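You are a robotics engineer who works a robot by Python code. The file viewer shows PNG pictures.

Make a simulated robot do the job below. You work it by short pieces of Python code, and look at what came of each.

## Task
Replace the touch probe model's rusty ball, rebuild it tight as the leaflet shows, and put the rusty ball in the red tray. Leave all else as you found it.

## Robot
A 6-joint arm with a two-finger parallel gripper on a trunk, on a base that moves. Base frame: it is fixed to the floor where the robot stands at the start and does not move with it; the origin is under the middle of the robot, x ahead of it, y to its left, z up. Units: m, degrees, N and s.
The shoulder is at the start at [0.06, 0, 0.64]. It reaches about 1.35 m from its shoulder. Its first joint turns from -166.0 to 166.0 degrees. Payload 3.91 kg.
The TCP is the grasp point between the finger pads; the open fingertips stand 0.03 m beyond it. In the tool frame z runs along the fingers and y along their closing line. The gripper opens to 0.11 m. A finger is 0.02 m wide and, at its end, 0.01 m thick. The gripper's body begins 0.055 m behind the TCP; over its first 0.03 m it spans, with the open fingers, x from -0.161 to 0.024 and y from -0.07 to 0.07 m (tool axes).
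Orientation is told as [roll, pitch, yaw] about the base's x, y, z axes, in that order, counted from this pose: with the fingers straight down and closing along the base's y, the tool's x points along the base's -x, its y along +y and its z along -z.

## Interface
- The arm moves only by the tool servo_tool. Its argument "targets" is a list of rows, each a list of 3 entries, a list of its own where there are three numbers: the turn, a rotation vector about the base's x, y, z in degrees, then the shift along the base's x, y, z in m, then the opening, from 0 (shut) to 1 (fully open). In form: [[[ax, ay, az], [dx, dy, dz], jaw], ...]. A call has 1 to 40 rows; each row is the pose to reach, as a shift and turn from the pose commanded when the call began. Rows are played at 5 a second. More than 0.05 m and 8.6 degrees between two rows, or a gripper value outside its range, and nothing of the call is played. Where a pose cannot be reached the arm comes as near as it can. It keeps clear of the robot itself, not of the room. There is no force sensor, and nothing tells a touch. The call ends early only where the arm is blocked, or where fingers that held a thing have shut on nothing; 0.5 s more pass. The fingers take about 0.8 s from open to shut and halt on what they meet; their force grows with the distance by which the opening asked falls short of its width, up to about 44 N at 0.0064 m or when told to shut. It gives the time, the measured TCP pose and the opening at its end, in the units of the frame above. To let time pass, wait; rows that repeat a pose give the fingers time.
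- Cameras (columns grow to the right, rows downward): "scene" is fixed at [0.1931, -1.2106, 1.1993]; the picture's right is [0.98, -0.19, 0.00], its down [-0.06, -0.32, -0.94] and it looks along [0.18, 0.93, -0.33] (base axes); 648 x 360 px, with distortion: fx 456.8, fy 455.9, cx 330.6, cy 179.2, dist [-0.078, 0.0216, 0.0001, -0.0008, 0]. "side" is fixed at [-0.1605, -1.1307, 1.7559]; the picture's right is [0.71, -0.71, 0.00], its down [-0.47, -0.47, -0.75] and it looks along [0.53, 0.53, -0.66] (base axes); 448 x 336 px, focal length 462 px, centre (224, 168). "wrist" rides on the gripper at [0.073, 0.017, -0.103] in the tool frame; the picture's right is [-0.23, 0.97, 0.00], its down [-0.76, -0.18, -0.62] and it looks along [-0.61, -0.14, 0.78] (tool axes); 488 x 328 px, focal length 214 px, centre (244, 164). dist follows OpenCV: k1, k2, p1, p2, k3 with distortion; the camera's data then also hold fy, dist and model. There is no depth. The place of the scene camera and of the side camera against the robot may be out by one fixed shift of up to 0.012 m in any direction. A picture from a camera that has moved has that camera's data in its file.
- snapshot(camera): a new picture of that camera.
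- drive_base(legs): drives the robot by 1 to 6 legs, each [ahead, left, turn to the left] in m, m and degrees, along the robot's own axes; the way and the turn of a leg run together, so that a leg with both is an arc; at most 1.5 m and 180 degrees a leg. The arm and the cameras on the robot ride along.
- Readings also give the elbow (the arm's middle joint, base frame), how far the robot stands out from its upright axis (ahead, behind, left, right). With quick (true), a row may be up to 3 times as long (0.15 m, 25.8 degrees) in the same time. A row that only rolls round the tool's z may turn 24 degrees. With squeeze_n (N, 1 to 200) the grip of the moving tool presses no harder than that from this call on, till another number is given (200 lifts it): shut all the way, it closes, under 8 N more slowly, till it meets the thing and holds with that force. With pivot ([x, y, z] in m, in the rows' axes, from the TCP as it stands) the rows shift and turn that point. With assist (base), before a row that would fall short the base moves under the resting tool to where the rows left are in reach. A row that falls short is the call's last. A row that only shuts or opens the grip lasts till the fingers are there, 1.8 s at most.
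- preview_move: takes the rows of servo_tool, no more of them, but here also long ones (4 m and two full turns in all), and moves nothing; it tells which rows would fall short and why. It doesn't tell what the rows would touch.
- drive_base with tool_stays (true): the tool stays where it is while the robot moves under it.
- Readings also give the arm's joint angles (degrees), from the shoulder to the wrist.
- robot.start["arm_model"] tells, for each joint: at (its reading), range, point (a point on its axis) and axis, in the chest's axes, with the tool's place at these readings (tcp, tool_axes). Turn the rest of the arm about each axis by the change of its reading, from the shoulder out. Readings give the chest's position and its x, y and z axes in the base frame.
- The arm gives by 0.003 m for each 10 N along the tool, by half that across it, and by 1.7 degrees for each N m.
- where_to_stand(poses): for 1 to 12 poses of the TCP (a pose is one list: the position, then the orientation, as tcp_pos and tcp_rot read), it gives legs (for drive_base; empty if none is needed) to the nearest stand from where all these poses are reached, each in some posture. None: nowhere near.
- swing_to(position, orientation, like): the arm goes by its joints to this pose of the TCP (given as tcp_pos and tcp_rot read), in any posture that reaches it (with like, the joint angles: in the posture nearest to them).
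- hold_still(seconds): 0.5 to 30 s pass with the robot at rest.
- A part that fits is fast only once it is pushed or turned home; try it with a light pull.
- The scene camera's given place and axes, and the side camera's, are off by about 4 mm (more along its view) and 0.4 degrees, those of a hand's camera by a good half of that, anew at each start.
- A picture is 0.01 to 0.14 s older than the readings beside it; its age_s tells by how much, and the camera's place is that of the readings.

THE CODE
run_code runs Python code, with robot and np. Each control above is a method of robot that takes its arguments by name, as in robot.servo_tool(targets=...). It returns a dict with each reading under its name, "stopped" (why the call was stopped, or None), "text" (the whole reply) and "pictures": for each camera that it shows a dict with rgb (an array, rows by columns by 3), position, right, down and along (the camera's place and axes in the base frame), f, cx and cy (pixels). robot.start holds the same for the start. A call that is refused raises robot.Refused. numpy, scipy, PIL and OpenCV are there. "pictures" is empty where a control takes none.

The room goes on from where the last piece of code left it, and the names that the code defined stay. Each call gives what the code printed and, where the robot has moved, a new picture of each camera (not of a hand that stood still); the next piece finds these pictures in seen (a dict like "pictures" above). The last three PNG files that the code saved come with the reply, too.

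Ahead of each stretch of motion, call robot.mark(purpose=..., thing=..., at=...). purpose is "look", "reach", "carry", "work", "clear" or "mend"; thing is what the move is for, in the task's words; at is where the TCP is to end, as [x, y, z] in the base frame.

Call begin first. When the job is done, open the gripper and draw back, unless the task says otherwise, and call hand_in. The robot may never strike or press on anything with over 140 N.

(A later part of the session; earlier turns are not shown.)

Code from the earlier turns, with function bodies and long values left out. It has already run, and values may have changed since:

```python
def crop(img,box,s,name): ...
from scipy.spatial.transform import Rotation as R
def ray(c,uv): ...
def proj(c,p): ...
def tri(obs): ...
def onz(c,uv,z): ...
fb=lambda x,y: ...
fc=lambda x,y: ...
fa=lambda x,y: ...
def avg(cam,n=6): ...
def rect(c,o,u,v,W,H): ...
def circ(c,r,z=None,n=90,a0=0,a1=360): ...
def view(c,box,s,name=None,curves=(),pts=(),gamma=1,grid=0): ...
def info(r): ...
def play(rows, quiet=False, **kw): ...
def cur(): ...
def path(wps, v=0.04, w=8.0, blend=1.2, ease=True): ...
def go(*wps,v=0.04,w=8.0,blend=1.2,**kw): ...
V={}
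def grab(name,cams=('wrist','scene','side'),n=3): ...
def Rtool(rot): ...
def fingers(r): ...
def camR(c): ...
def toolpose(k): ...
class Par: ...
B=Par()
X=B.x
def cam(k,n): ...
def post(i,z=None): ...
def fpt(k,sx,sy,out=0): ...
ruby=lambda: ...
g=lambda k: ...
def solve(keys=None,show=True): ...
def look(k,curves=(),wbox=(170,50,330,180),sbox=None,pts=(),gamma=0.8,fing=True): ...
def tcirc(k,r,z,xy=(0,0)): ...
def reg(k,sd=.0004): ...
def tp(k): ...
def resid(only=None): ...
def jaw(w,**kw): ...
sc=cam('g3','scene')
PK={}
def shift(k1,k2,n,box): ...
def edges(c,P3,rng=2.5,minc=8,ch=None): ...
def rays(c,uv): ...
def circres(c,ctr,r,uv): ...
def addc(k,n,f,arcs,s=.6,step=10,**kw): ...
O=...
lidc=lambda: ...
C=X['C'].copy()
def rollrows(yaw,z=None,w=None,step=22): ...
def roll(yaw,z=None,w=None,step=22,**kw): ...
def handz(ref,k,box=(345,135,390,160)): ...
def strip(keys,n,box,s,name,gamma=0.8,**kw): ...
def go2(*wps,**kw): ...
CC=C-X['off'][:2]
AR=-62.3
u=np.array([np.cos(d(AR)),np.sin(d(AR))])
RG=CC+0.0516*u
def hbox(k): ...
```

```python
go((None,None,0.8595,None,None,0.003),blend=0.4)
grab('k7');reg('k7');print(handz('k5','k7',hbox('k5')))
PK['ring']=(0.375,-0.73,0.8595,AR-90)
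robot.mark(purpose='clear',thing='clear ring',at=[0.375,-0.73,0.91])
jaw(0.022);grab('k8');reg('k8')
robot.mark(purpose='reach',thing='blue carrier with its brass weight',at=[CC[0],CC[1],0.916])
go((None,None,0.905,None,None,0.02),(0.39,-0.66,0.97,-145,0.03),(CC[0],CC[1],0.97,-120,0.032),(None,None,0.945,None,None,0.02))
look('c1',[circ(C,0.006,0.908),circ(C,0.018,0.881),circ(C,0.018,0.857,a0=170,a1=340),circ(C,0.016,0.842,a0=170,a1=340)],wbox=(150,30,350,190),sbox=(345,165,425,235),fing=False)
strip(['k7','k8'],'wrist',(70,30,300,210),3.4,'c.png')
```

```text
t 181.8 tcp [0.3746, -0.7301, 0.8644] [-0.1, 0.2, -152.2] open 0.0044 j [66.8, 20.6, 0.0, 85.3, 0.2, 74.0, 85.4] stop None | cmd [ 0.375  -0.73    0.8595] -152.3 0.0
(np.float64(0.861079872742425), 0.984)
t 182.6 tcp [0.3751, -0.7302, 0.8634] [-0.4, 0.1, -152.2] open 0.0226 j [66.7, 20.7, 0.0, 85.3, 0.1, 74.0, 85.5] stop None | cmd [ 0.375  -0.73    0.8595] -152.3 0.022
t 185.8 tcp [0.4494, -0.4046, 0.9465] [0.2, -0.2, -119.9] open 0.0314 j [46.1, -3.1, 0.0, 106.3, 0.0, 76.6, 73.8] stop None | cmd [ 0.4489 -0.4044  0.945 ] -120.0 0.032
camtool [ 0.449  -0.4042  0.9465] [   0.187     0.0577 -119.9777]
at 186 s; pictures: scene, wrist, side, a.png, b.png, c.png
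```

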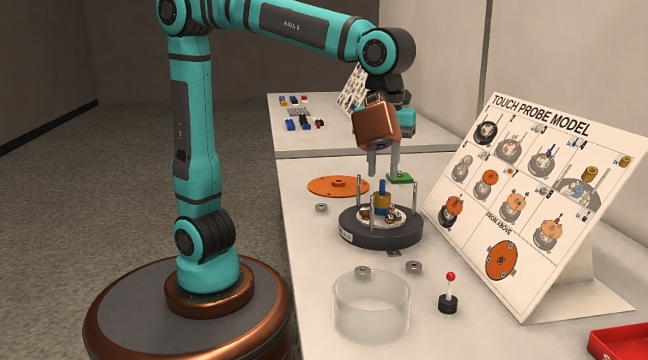

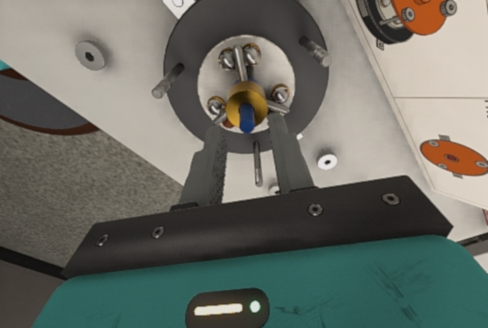

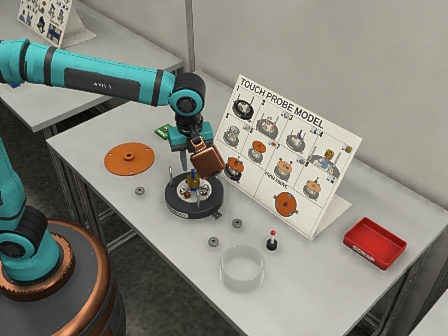

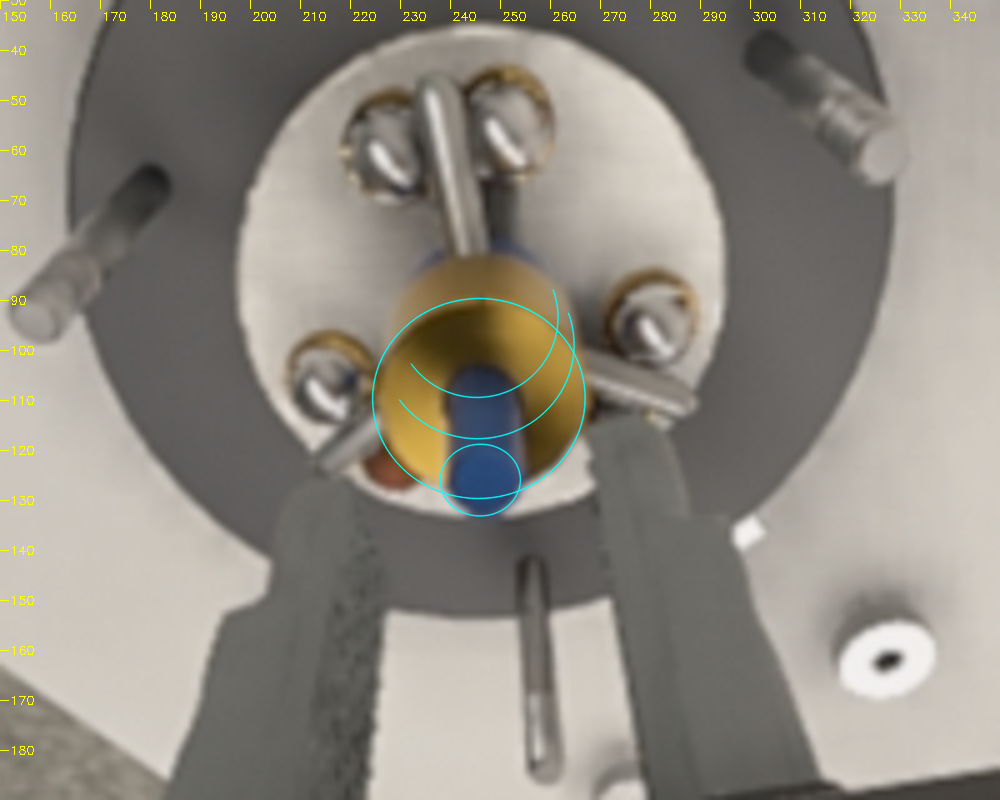

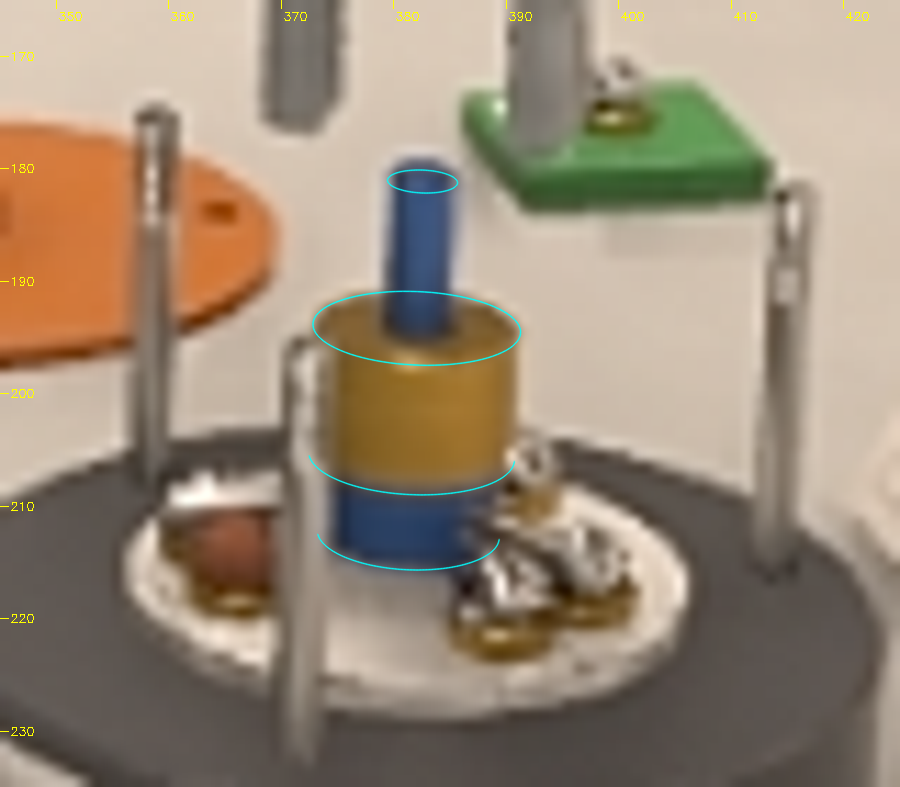

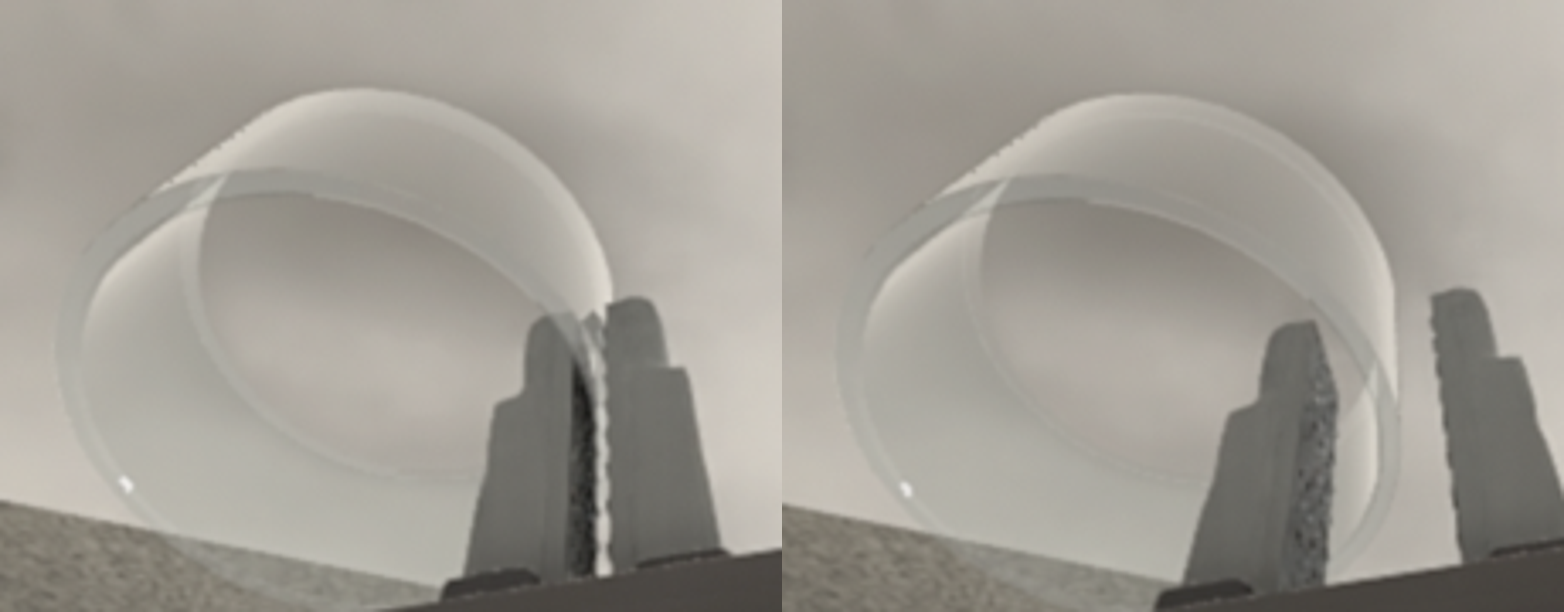

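```python
go((None,None,0.913,None,0.026,0.012));grab('c2');reg('c2')
robot.mark(purpose='carry',thing='blue carrier with its brass weight',at=[0.53,-0.245,0.873])
jaw(0,squeeze_n=200);grab('c3');reg('c3')
go((None,None,0.928,None,None,0.006));grab('c4');reg('c4')
strip(['c2','c3','c4'],'wrist',(180,30,315,180),3.8,'a.png');strip(['c2','c3','c4'],'scene',(345,165,425,235),6.5,'b.png')
```

```text
t 187.3 tcp [0.449, -0.4037, 0.9153] [-0.1, 0.0, -120.0] open 0.0252 j [46.1, -2.5, 0.0, 109.1, 0.0, 73.4, 73.8] stop None | cmd [ 0.4489 -0.4044  0.913 ] -120.0 0.026
t 187.9 tcp [0.4491, -0.404, 0.9153] [-0.2, 0.1, -119.9] open 0.0106 j [46.2, -2.4, 0.0, 109.0, 0.1, 73.5, 73.7] stop None | cmd [ 0.4489 -0.4044  0.913 ] -120.0 0.0
t 189.2 tcp [0.4503, -0.4034, 0.9302] [-0.2, 0.0, -120.0] open 0.0106 j [46.1, -2.7, 0.0, 107.7, 0.0, 75.0, 73.8] stop None | cmd [ 0.4489 -0.4044  0.928 ] -120.0 0.0
at 189 s; pictures: scene, wrist, side, a.png, b.png
```

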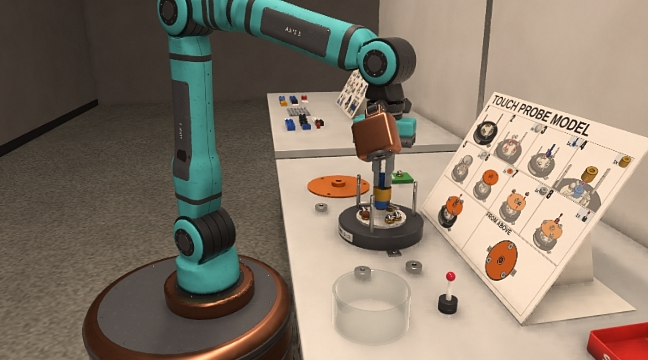

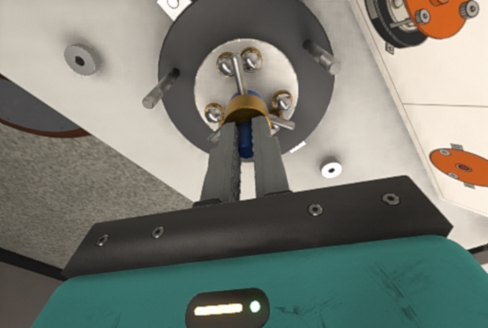

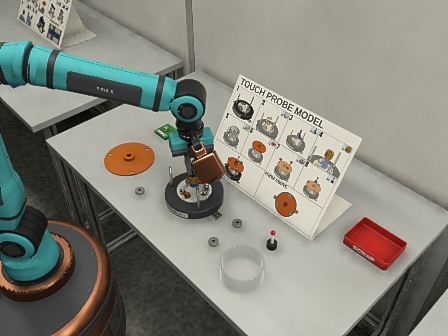

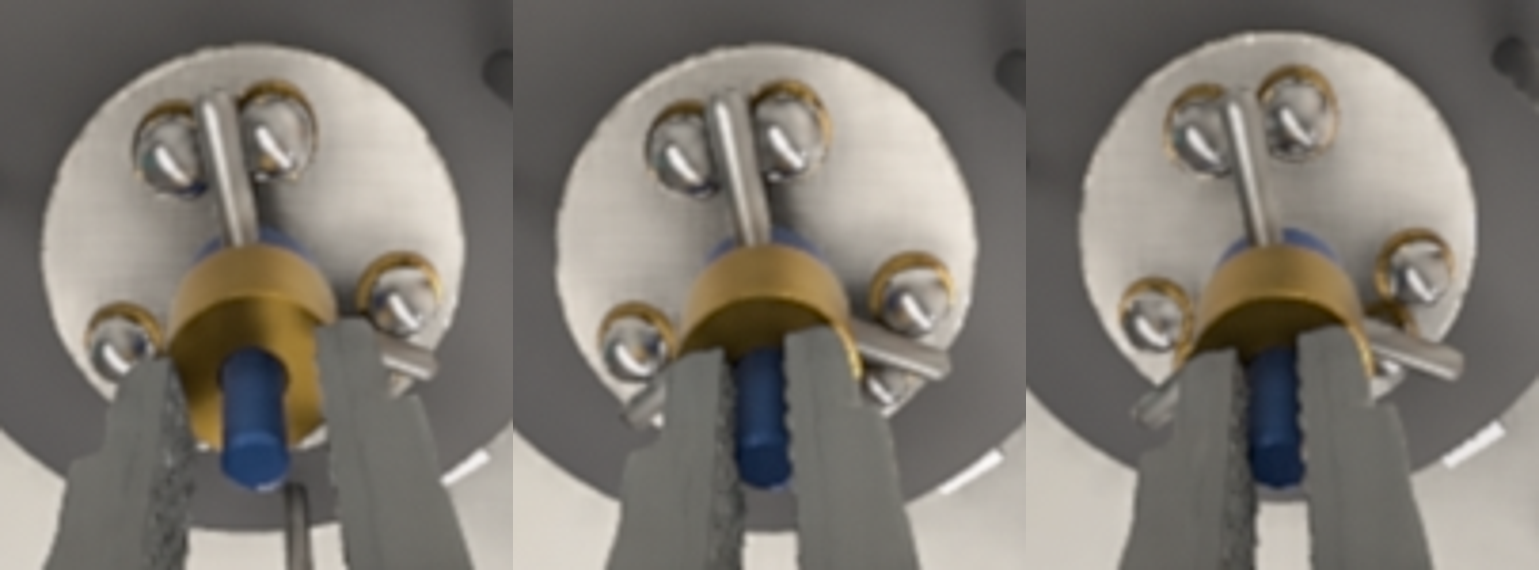

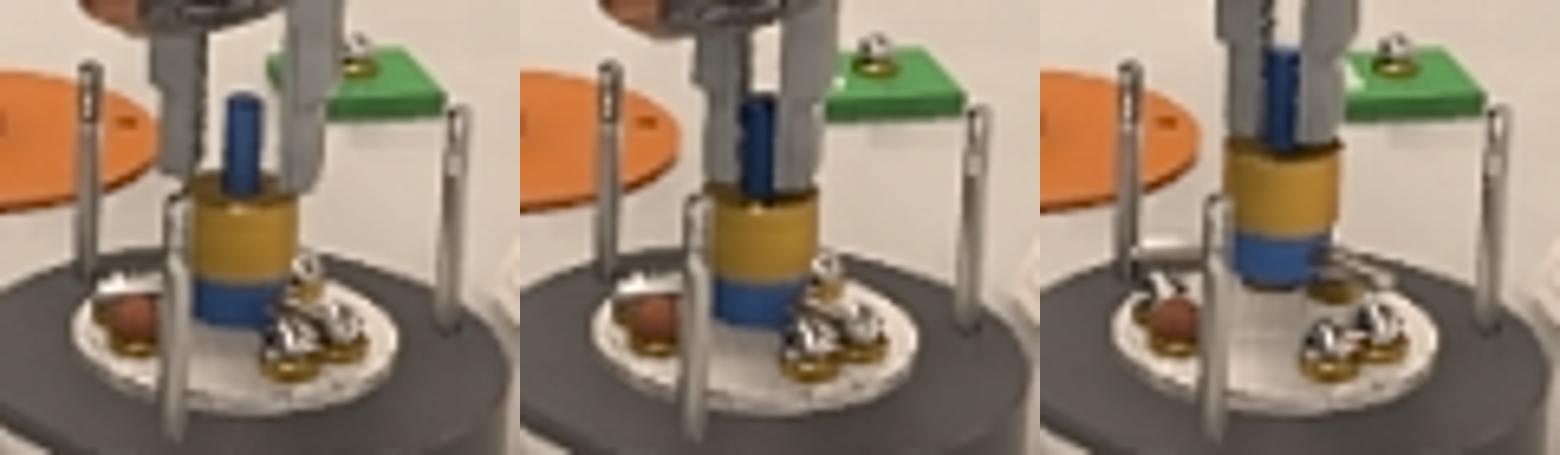

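```python
go((None,None,0.995,None,None,0.03),(0.51,-0.29,0.995,None,None,0.035),(0.53,-0.245,0.95,None,None,0.035),(None,None,0.886,None,None,0.03),(None,None,0.875,None,None,0.006))
grab('c5');reg('c5')
go((None,None,0.871,None,None,0.003),blend=0.5)
grab('c6');reg('c6')
print('hand z',handz('c5','c6',hbox('c5')))
strip(['c4','c5','c6'],'wrist',(180,30,315,180),3.8,'a.png');strip(['c6'],'scene',(345,165,425,235),14,'b.png',grid=10);strip(['c6'],'side',(165,160,225,215),18,'c.png',grid=10)
```

```text
t 192.4 tcp [0.5303, -0.2449, 0.8788] [-0.2, 0.0, -120.0] open 0.0106 j [27.6, -4.5, 0.0, 115.2, 0.0, 69.4, 92.3] stop None | cmd [ 0.53  -0.245  0.875] -120.0 0.0
t 193.1 tcp [0.5308, -0.2443, 0.8726] [-0.2, 0.0, -120.0] open 0.0106 j [27.6, -4.4, 0.0, 115.5, 0.0, 69.0, 92.3] stop None | cmd [ 0.53  -0.245  0.871] -120.0 0.0
hand z (np.float64(0.8712930501625475), 0.977)
at 193 s; pictures: scene, wrist, side, a.png, b.png, c.png
```

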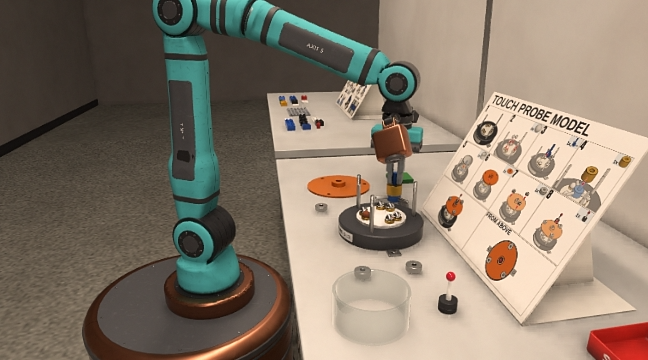

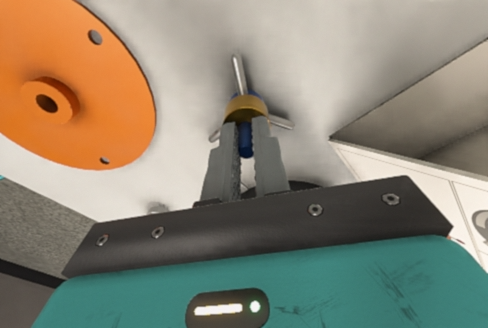

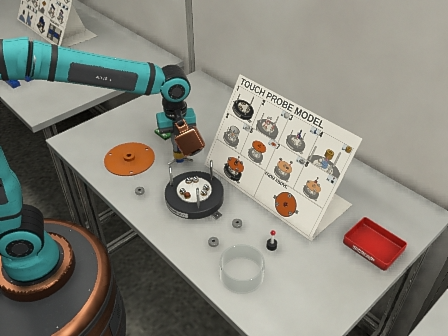

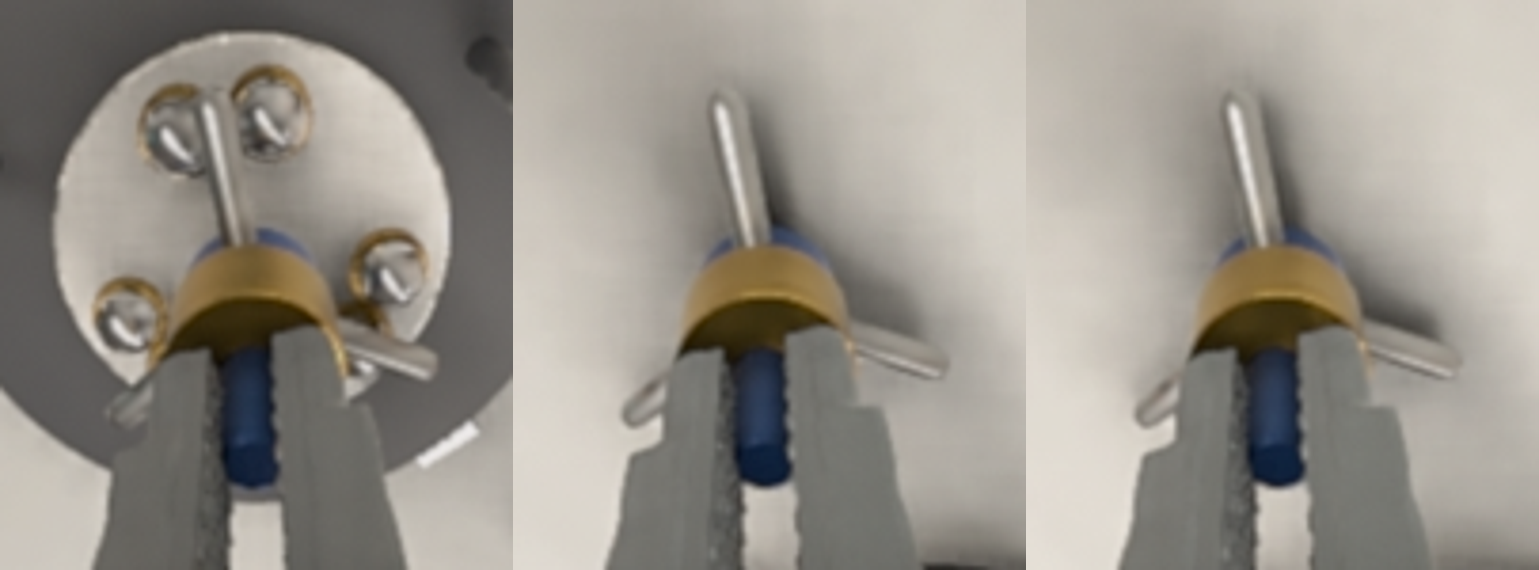

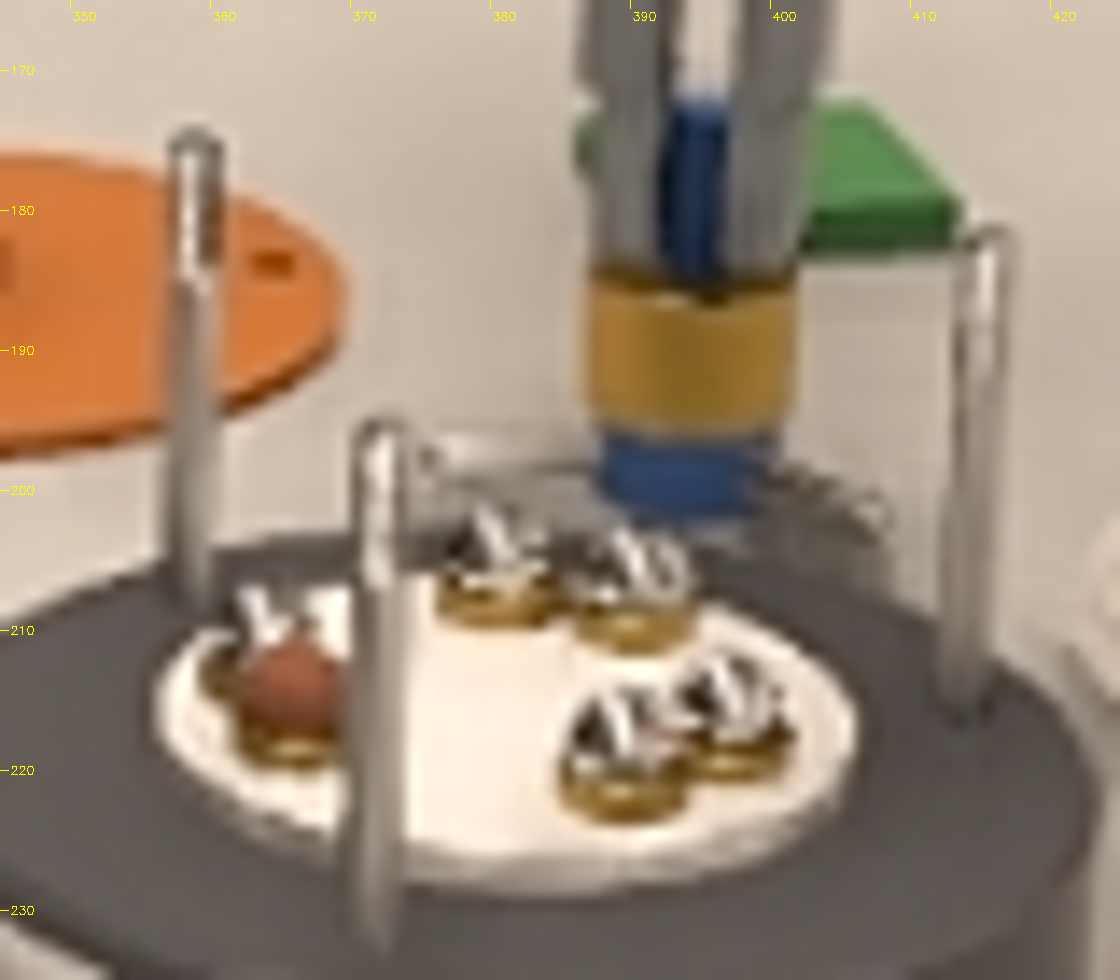

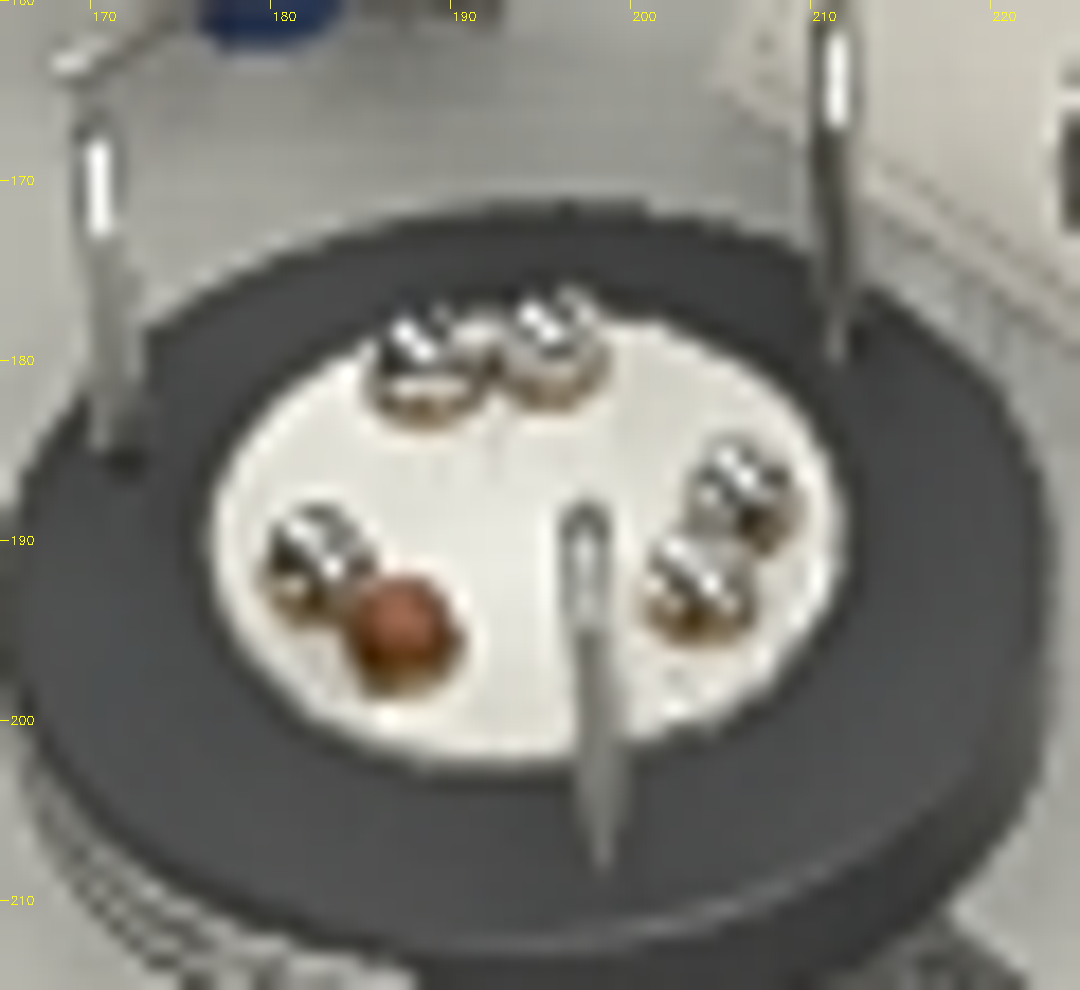

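```python
sc=cam('c6','scene');sd_=cam('c6','side')
rb,e=tri([(sc,(345+296/14,165+688/14)),(sd_,(165+402/18,160+625/18))]);print(rb,e,rb[:2]-C)
go((None,None,0.8698,None,None,0.003),blend=0.4);grab('c7');reg('c7');print(handz('c5','c7',hbox('c5')))
PK['carrier']=(0.53,-0.245,0.8698,-120)
robot.mark(purpose='clear',thing='blue carrier',at=[0.53,-0.245,0.92])
jaw(0.028);grab('c8');reg('c8')
print('rod',shift('c7','c8','wrist',(228,48,250,80)),'stem',shift('c7','c8','wrist',(239,140,254,162)))
RB=np.array([0.4155,-0.413]) if np.linalg.norm(rb[:2]-[0.4155,-0.413])>0.004 else rb[:2]
robot.mark(purpose='reach',thing='rusty ball',at=[RB[0],RB[1],0.87])
go((None,None,0.915,None,None,0.02),(0.52,-0.26,0.965,-114,None),(RB[0],RB[1],0.965,-92.3,0.03),(None,None,0.905,None,None,0.025))
look('b1',[],wbox=(180,30,330,160),sbox=(345,165,425,235),fing=False)
strip(['c7','c8'],'wrist',(180,30,315,180),4,'c.png')
```

```text
[ 0.4148 -0.415   0.8456] [array([-0.1,  0. ]), array([ 0., -0.])] [-0.0342 -0.0107]
t 193.8 tcp [0.5276, -0.2456, 0.8734] [-0.1, -0.1, -120.0] open 0.0106 j [27.6, -4.4, 0.0, 115.6, 0.0, 68.8, 92.4] stop None | cmd [ 0.53   -0.245   0.8698] -120.0 0.0
(np.float64(0.8704367645184927), 0.961)
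t 194.9 tcp [0.53, -0.2452, 0.8723] [-0.1, 0.0, -120.0] open 0.0277 j [27.5, -4.4, 0.0, 115.7, 0.0, 68.6, 92.4] stop None | cmd [ 0.53   -0.245   0.8698] -120.0 0.028
rod (array([0.39, 1.06]), 0.989) stem (array([2.57, 2.81]), 0.887)
t 197.8 tcp [0.4137, -0.4157, 0.9083] [0.1, 0.3, -92.3] open 0.0306 j [49.6, -3.7, 0.0, 111.1, 0.2, 72.7, 42.5] stop None | cmd [ 0.4148 -0.415   0.905 ] -92.3 0.03
camtool [ 0.4149 -0.4148  0.9065] [  0.0778   0.4201 -92.268 ]
at 198 s; pictures: scene, wrist, side, a.png, b.png, c.png
```

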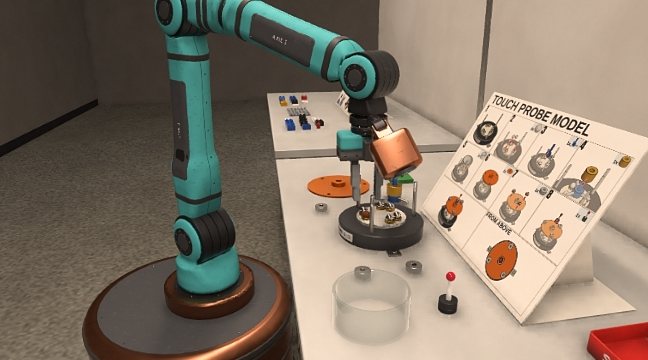

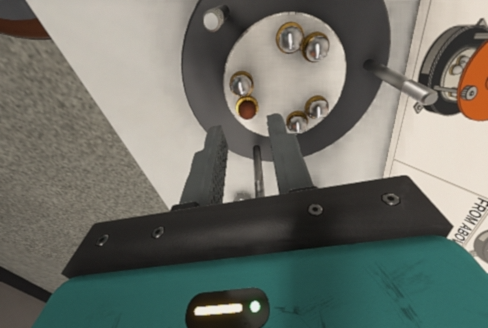

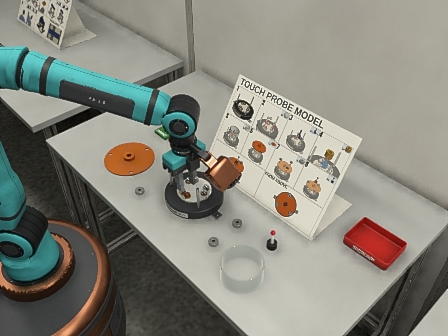

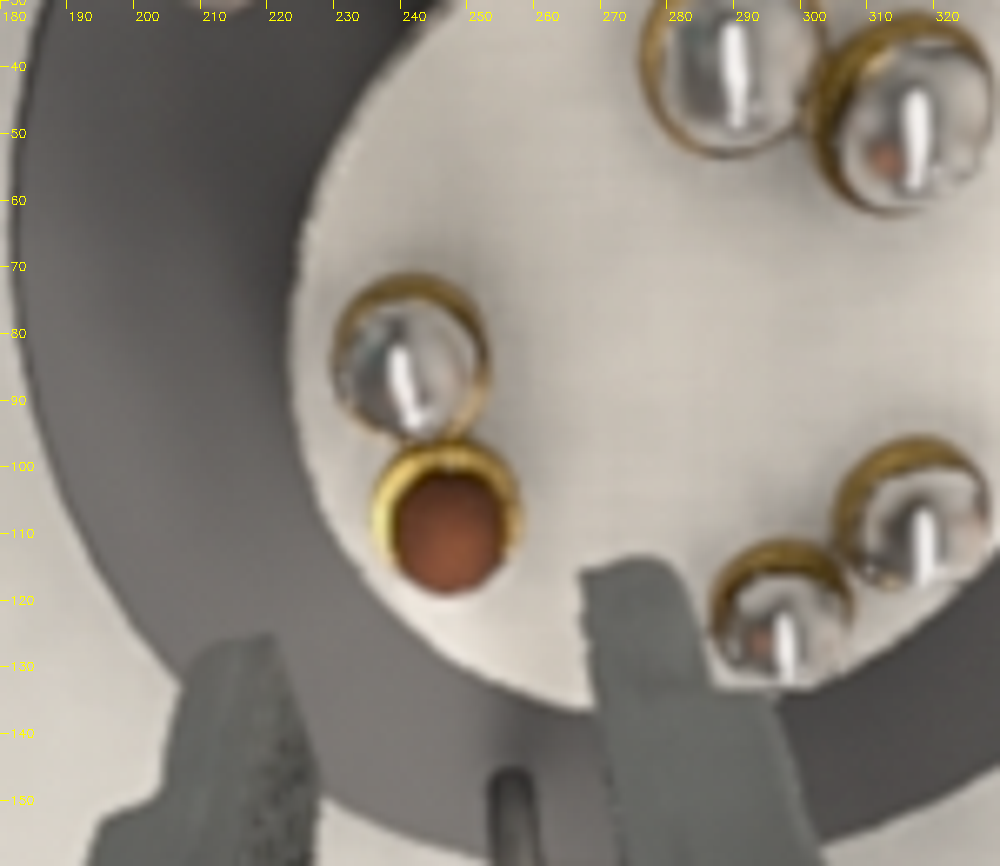

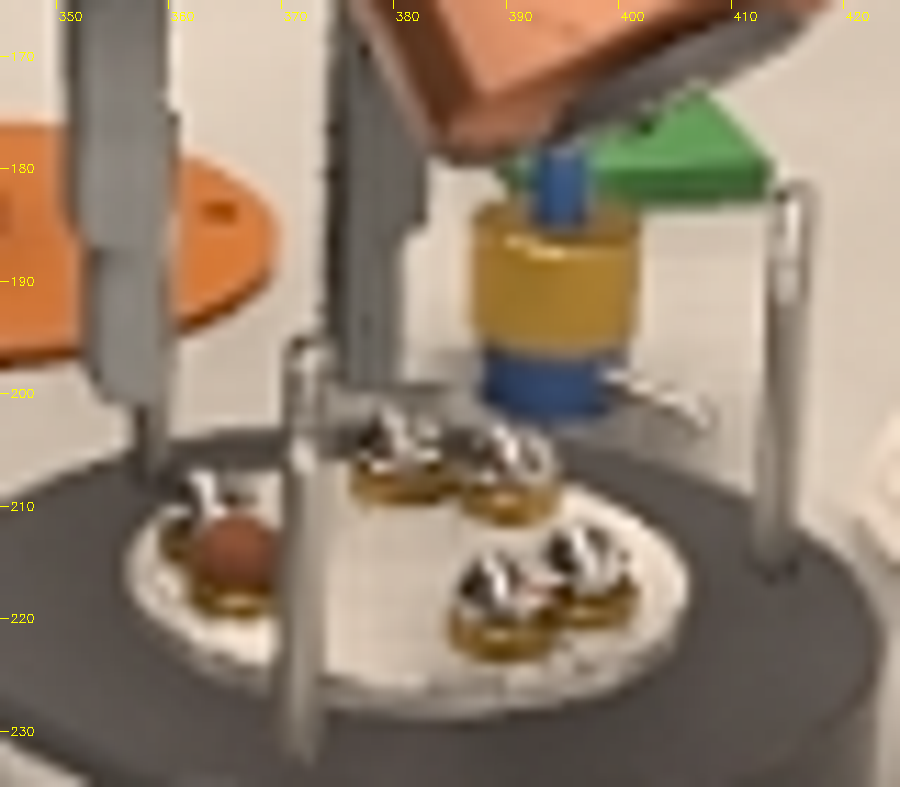

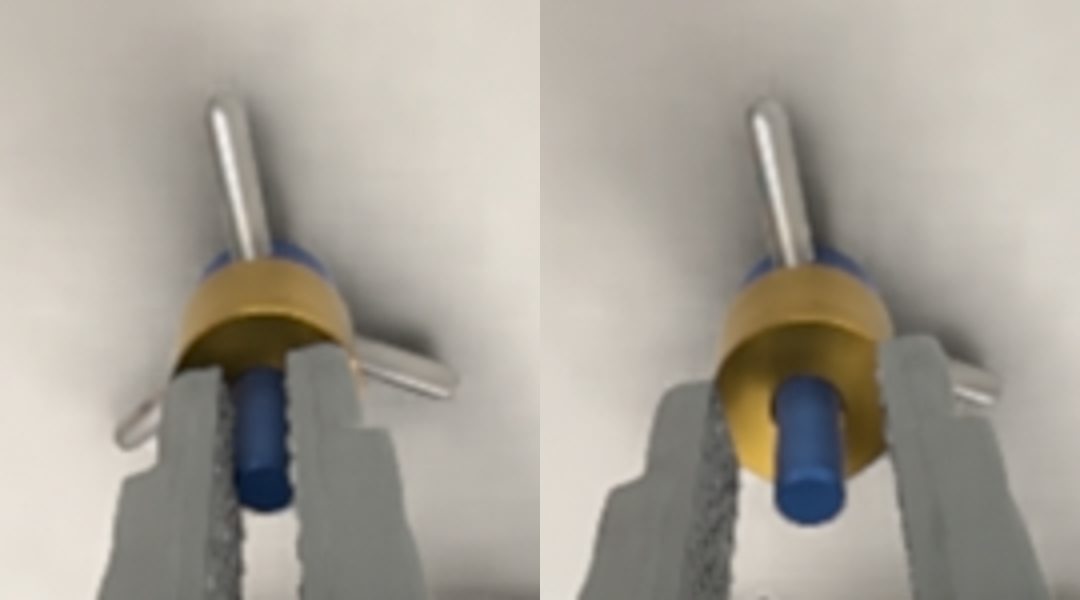

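```python
s=1000/150
B.add('rb3',rb,.01);B.add('rw',.048,.002);B.add('zw',.835,.003)
wc=lambda:(np.r_[X['C'],X['zw']],X['rw'][0])
O+=[('b1','wrist',g('rb3'),(180+449/s,30+533/s),.3),('c6','scene',g('rb3'),(345+296/14,165+695/14),.4),('c6','side',g('rb3'),(165+402/18,160+627/18),.4)]
addc('b1','wrist',wc,[(0,250)],step=15);addc('c1','wrist',wc,[(-30,150)],step=15);addc('c4','wrist',wc,[(-20,140)],step=15)
keys=['rb3','rw','zw','v_b1','v_c1','v_c4']
solve(keys)
rb=X['rb3'].copy();zw=X['zw'][0]
def sph(c,p,r):
    a=p-c['position'];a/=np.linalg.norm(a);e1=np.cross(a,[0,0,1]);e1/=np.linalg.norm(e1);e2=np.cross(a,e1);t=np.linspace(0,2*np.pi,40)[:,None];return p+r*(np.cos(t)*e1+np.sin(t)*e2)
rel=R.from_euler('z',-X['a0'][0]).apply(np.r_[rb[:2]-C,0]);print(rel)
balls=[np.r_[C,rb[2]]+R.from_euler('z',X['a0'][0]+i*2*np.pi/3).apply(rel*[1,sg,1]) for i in range(3) for sg in(1,-1)]
for k,nm,box,s_,f in(('b1','wrist',(215,15,350,145),8,'a.png'),('b1','scene',(352,195,412,232),24,'b.png')):
    c=cam(k,nm);view(c,box,s_,f,[sph(c,b,.008) for b in balls]+[circ(b,.01,zw+.004) for b in balls]+[circ(b,.01,zw,a0=200,a1=310) for b in balls]+[circ(C,X['rw'][0],zw)],gamma=.8)
view(cam('b1','scene'),(352,195,412,232),24,'c.png',gamma=.7);print(tp('b1')[0])
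```

```text
b1 wrist 11 mean -0.8 sd 0.8
c1 wrist 11 mean -1.5 sd 0.9
c4 wrist 10 mean -1.34 sd 0.29
cost 76.78339191851663 388
rb3 [ 415.9 -412.9  843.4] +- [0.3 0.4 0.6]
rw [49.1] +- [0.2]
zw [834.] +- [0.8]
v_b1 [-0.5  0.1  0.2  0.4  1.1  0.3] +- [0.2 0.3 0.4 2.  2.1 2.1]
v_c1 [-0.5  0.1  0.1  0.2  2.1 -0. ] +- [0.3 0.3 0.4 1.9 2.2 2.1]
v_c4 [ 0.2  0.1  0.  -0.  -0.1  0. ] +- [0.3 0.3 0.4 1.9 1.9 2.1]
[-0.0327 -0.0099  0.    ]
[ 0.4144 -0.4147  0.9067]
at 198 s; pictures: a.png, b.png, c.png
```

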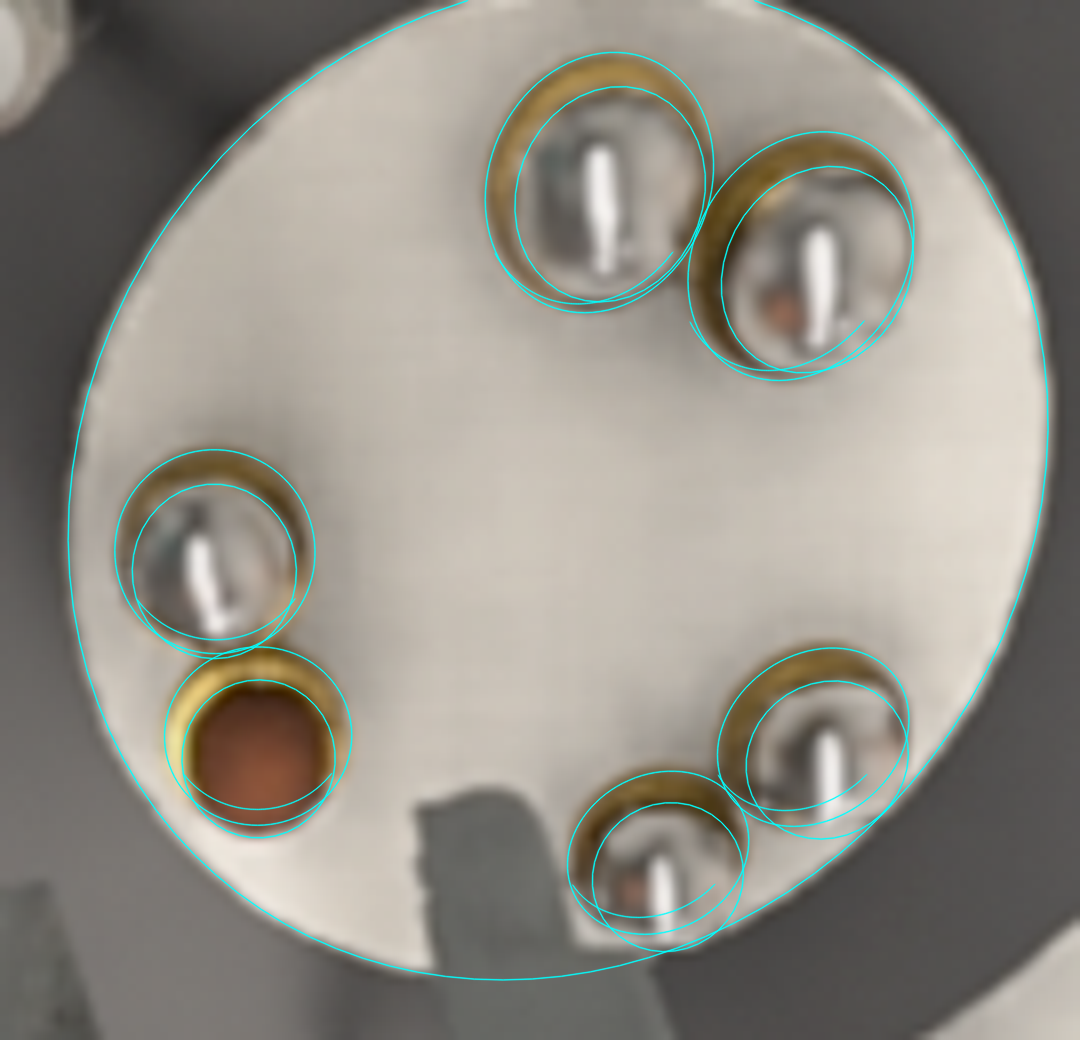

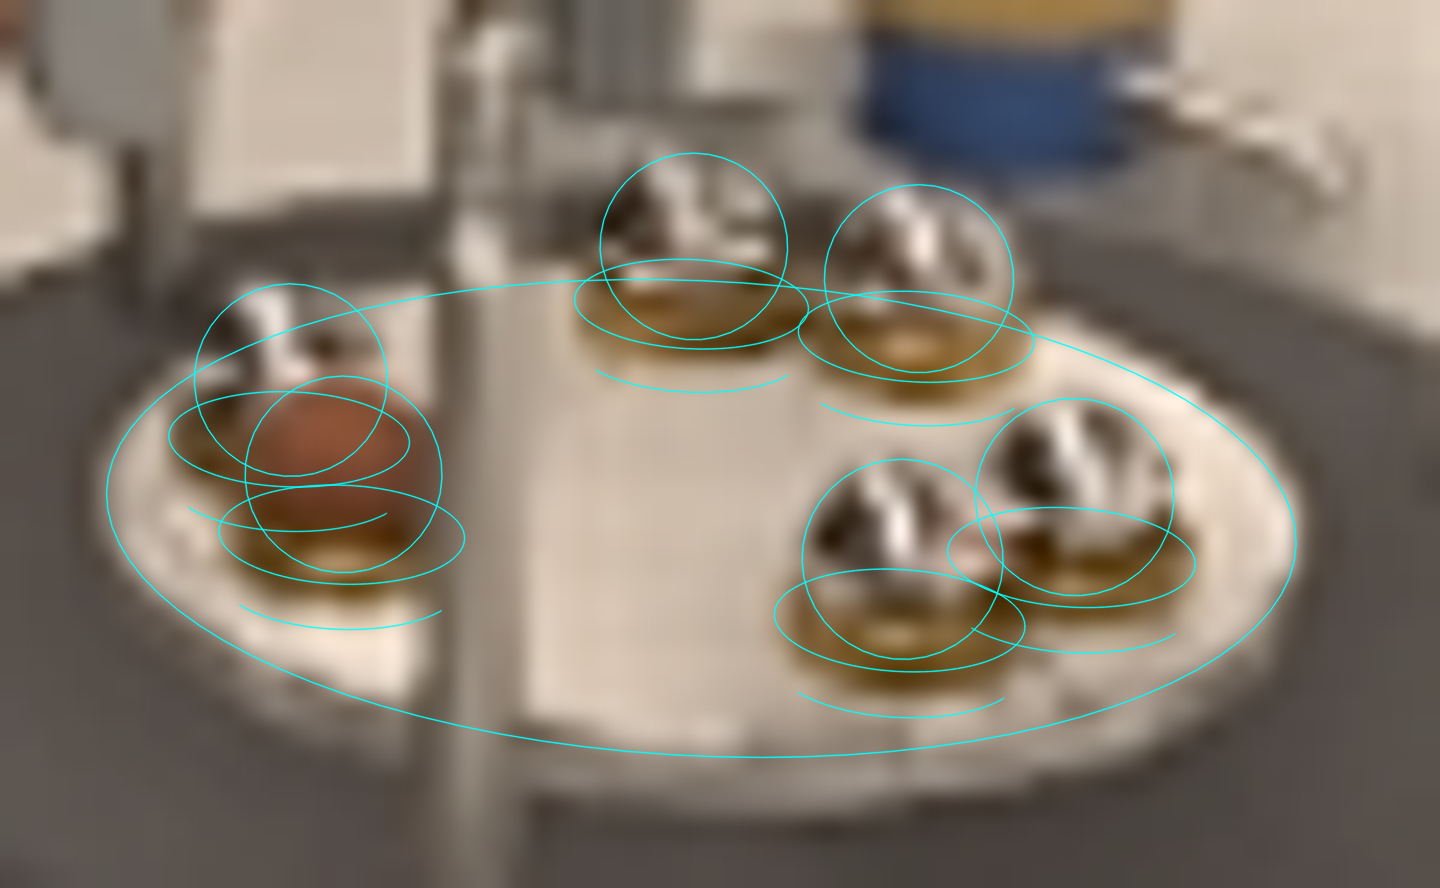

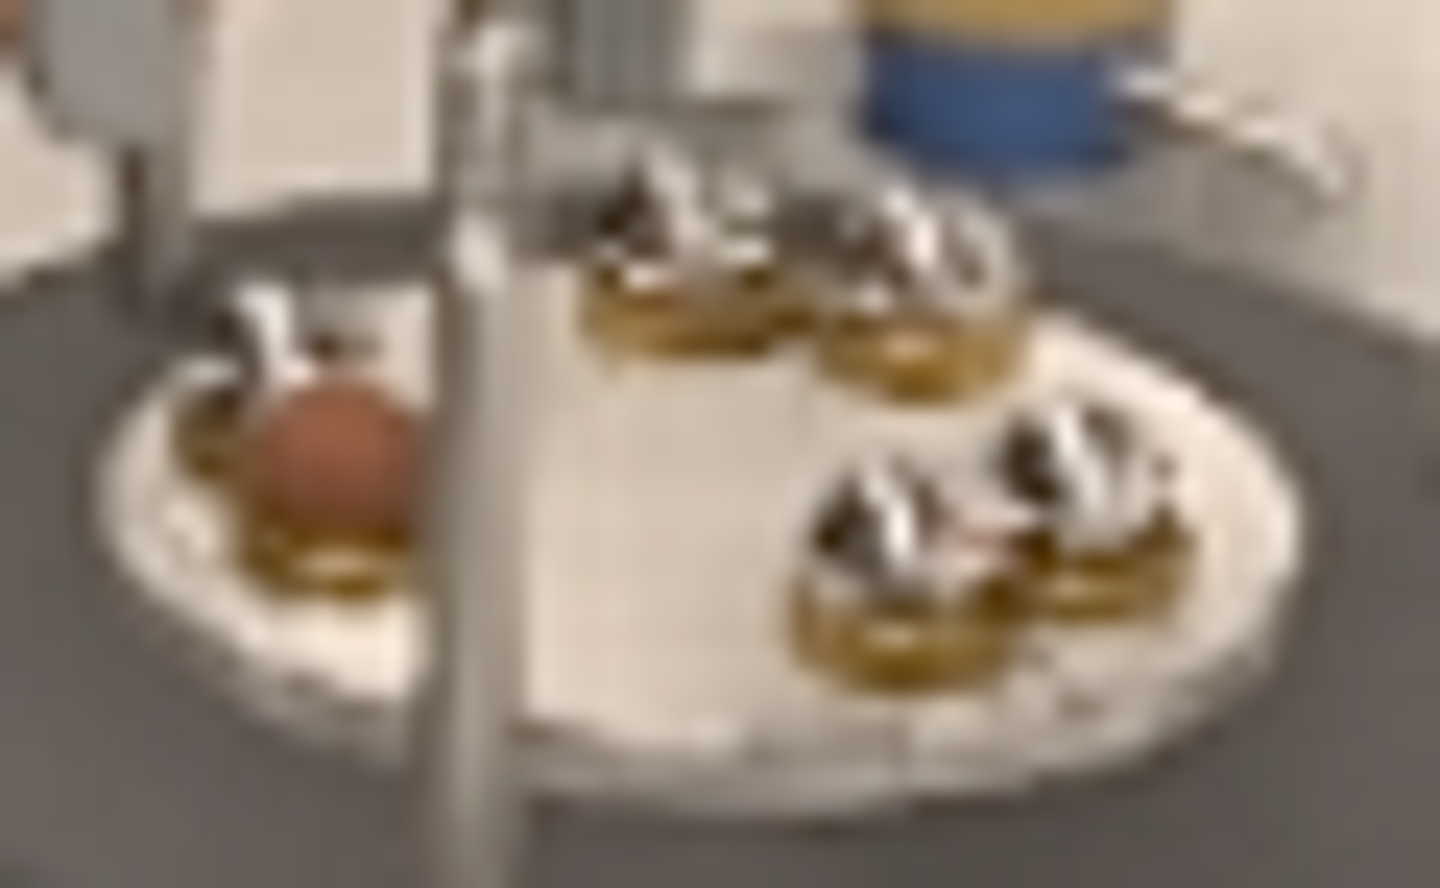

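```python
RB=np.array([0.4161,-0.4131]);ZB=0.8685
go((RB[0],RB[1],0.885,None,0.026,0.015),(None,None,ZB,None,None,0.007))
look('b2',[sph(cam('b1','wrist'),rb,.008)],wbox=(200,80,300,165),sbox=(345,190,405,232))
view(cam('b2','scene'),(348,195,392,228),28,'c.png',gamma=.7);
```

```text
t 199.4 tcp [0.4163, -0.4131, 0.8711] [-0.1, -0.1, -92.3] open 0.0267 j [49.3, -2.8, 0.0, 114.2, 0.0, 68.6, 42.9] stop None | cmd [ 0.4161 -0.4131  0.8685] -92.3 0.026
camtool [ 0.4162 -0.413   0.87  ] [ -0.2337   0.0858 -92.2413]
at 199 s; pictures: scene, wrist, side, a.png, b.png, c.png
```

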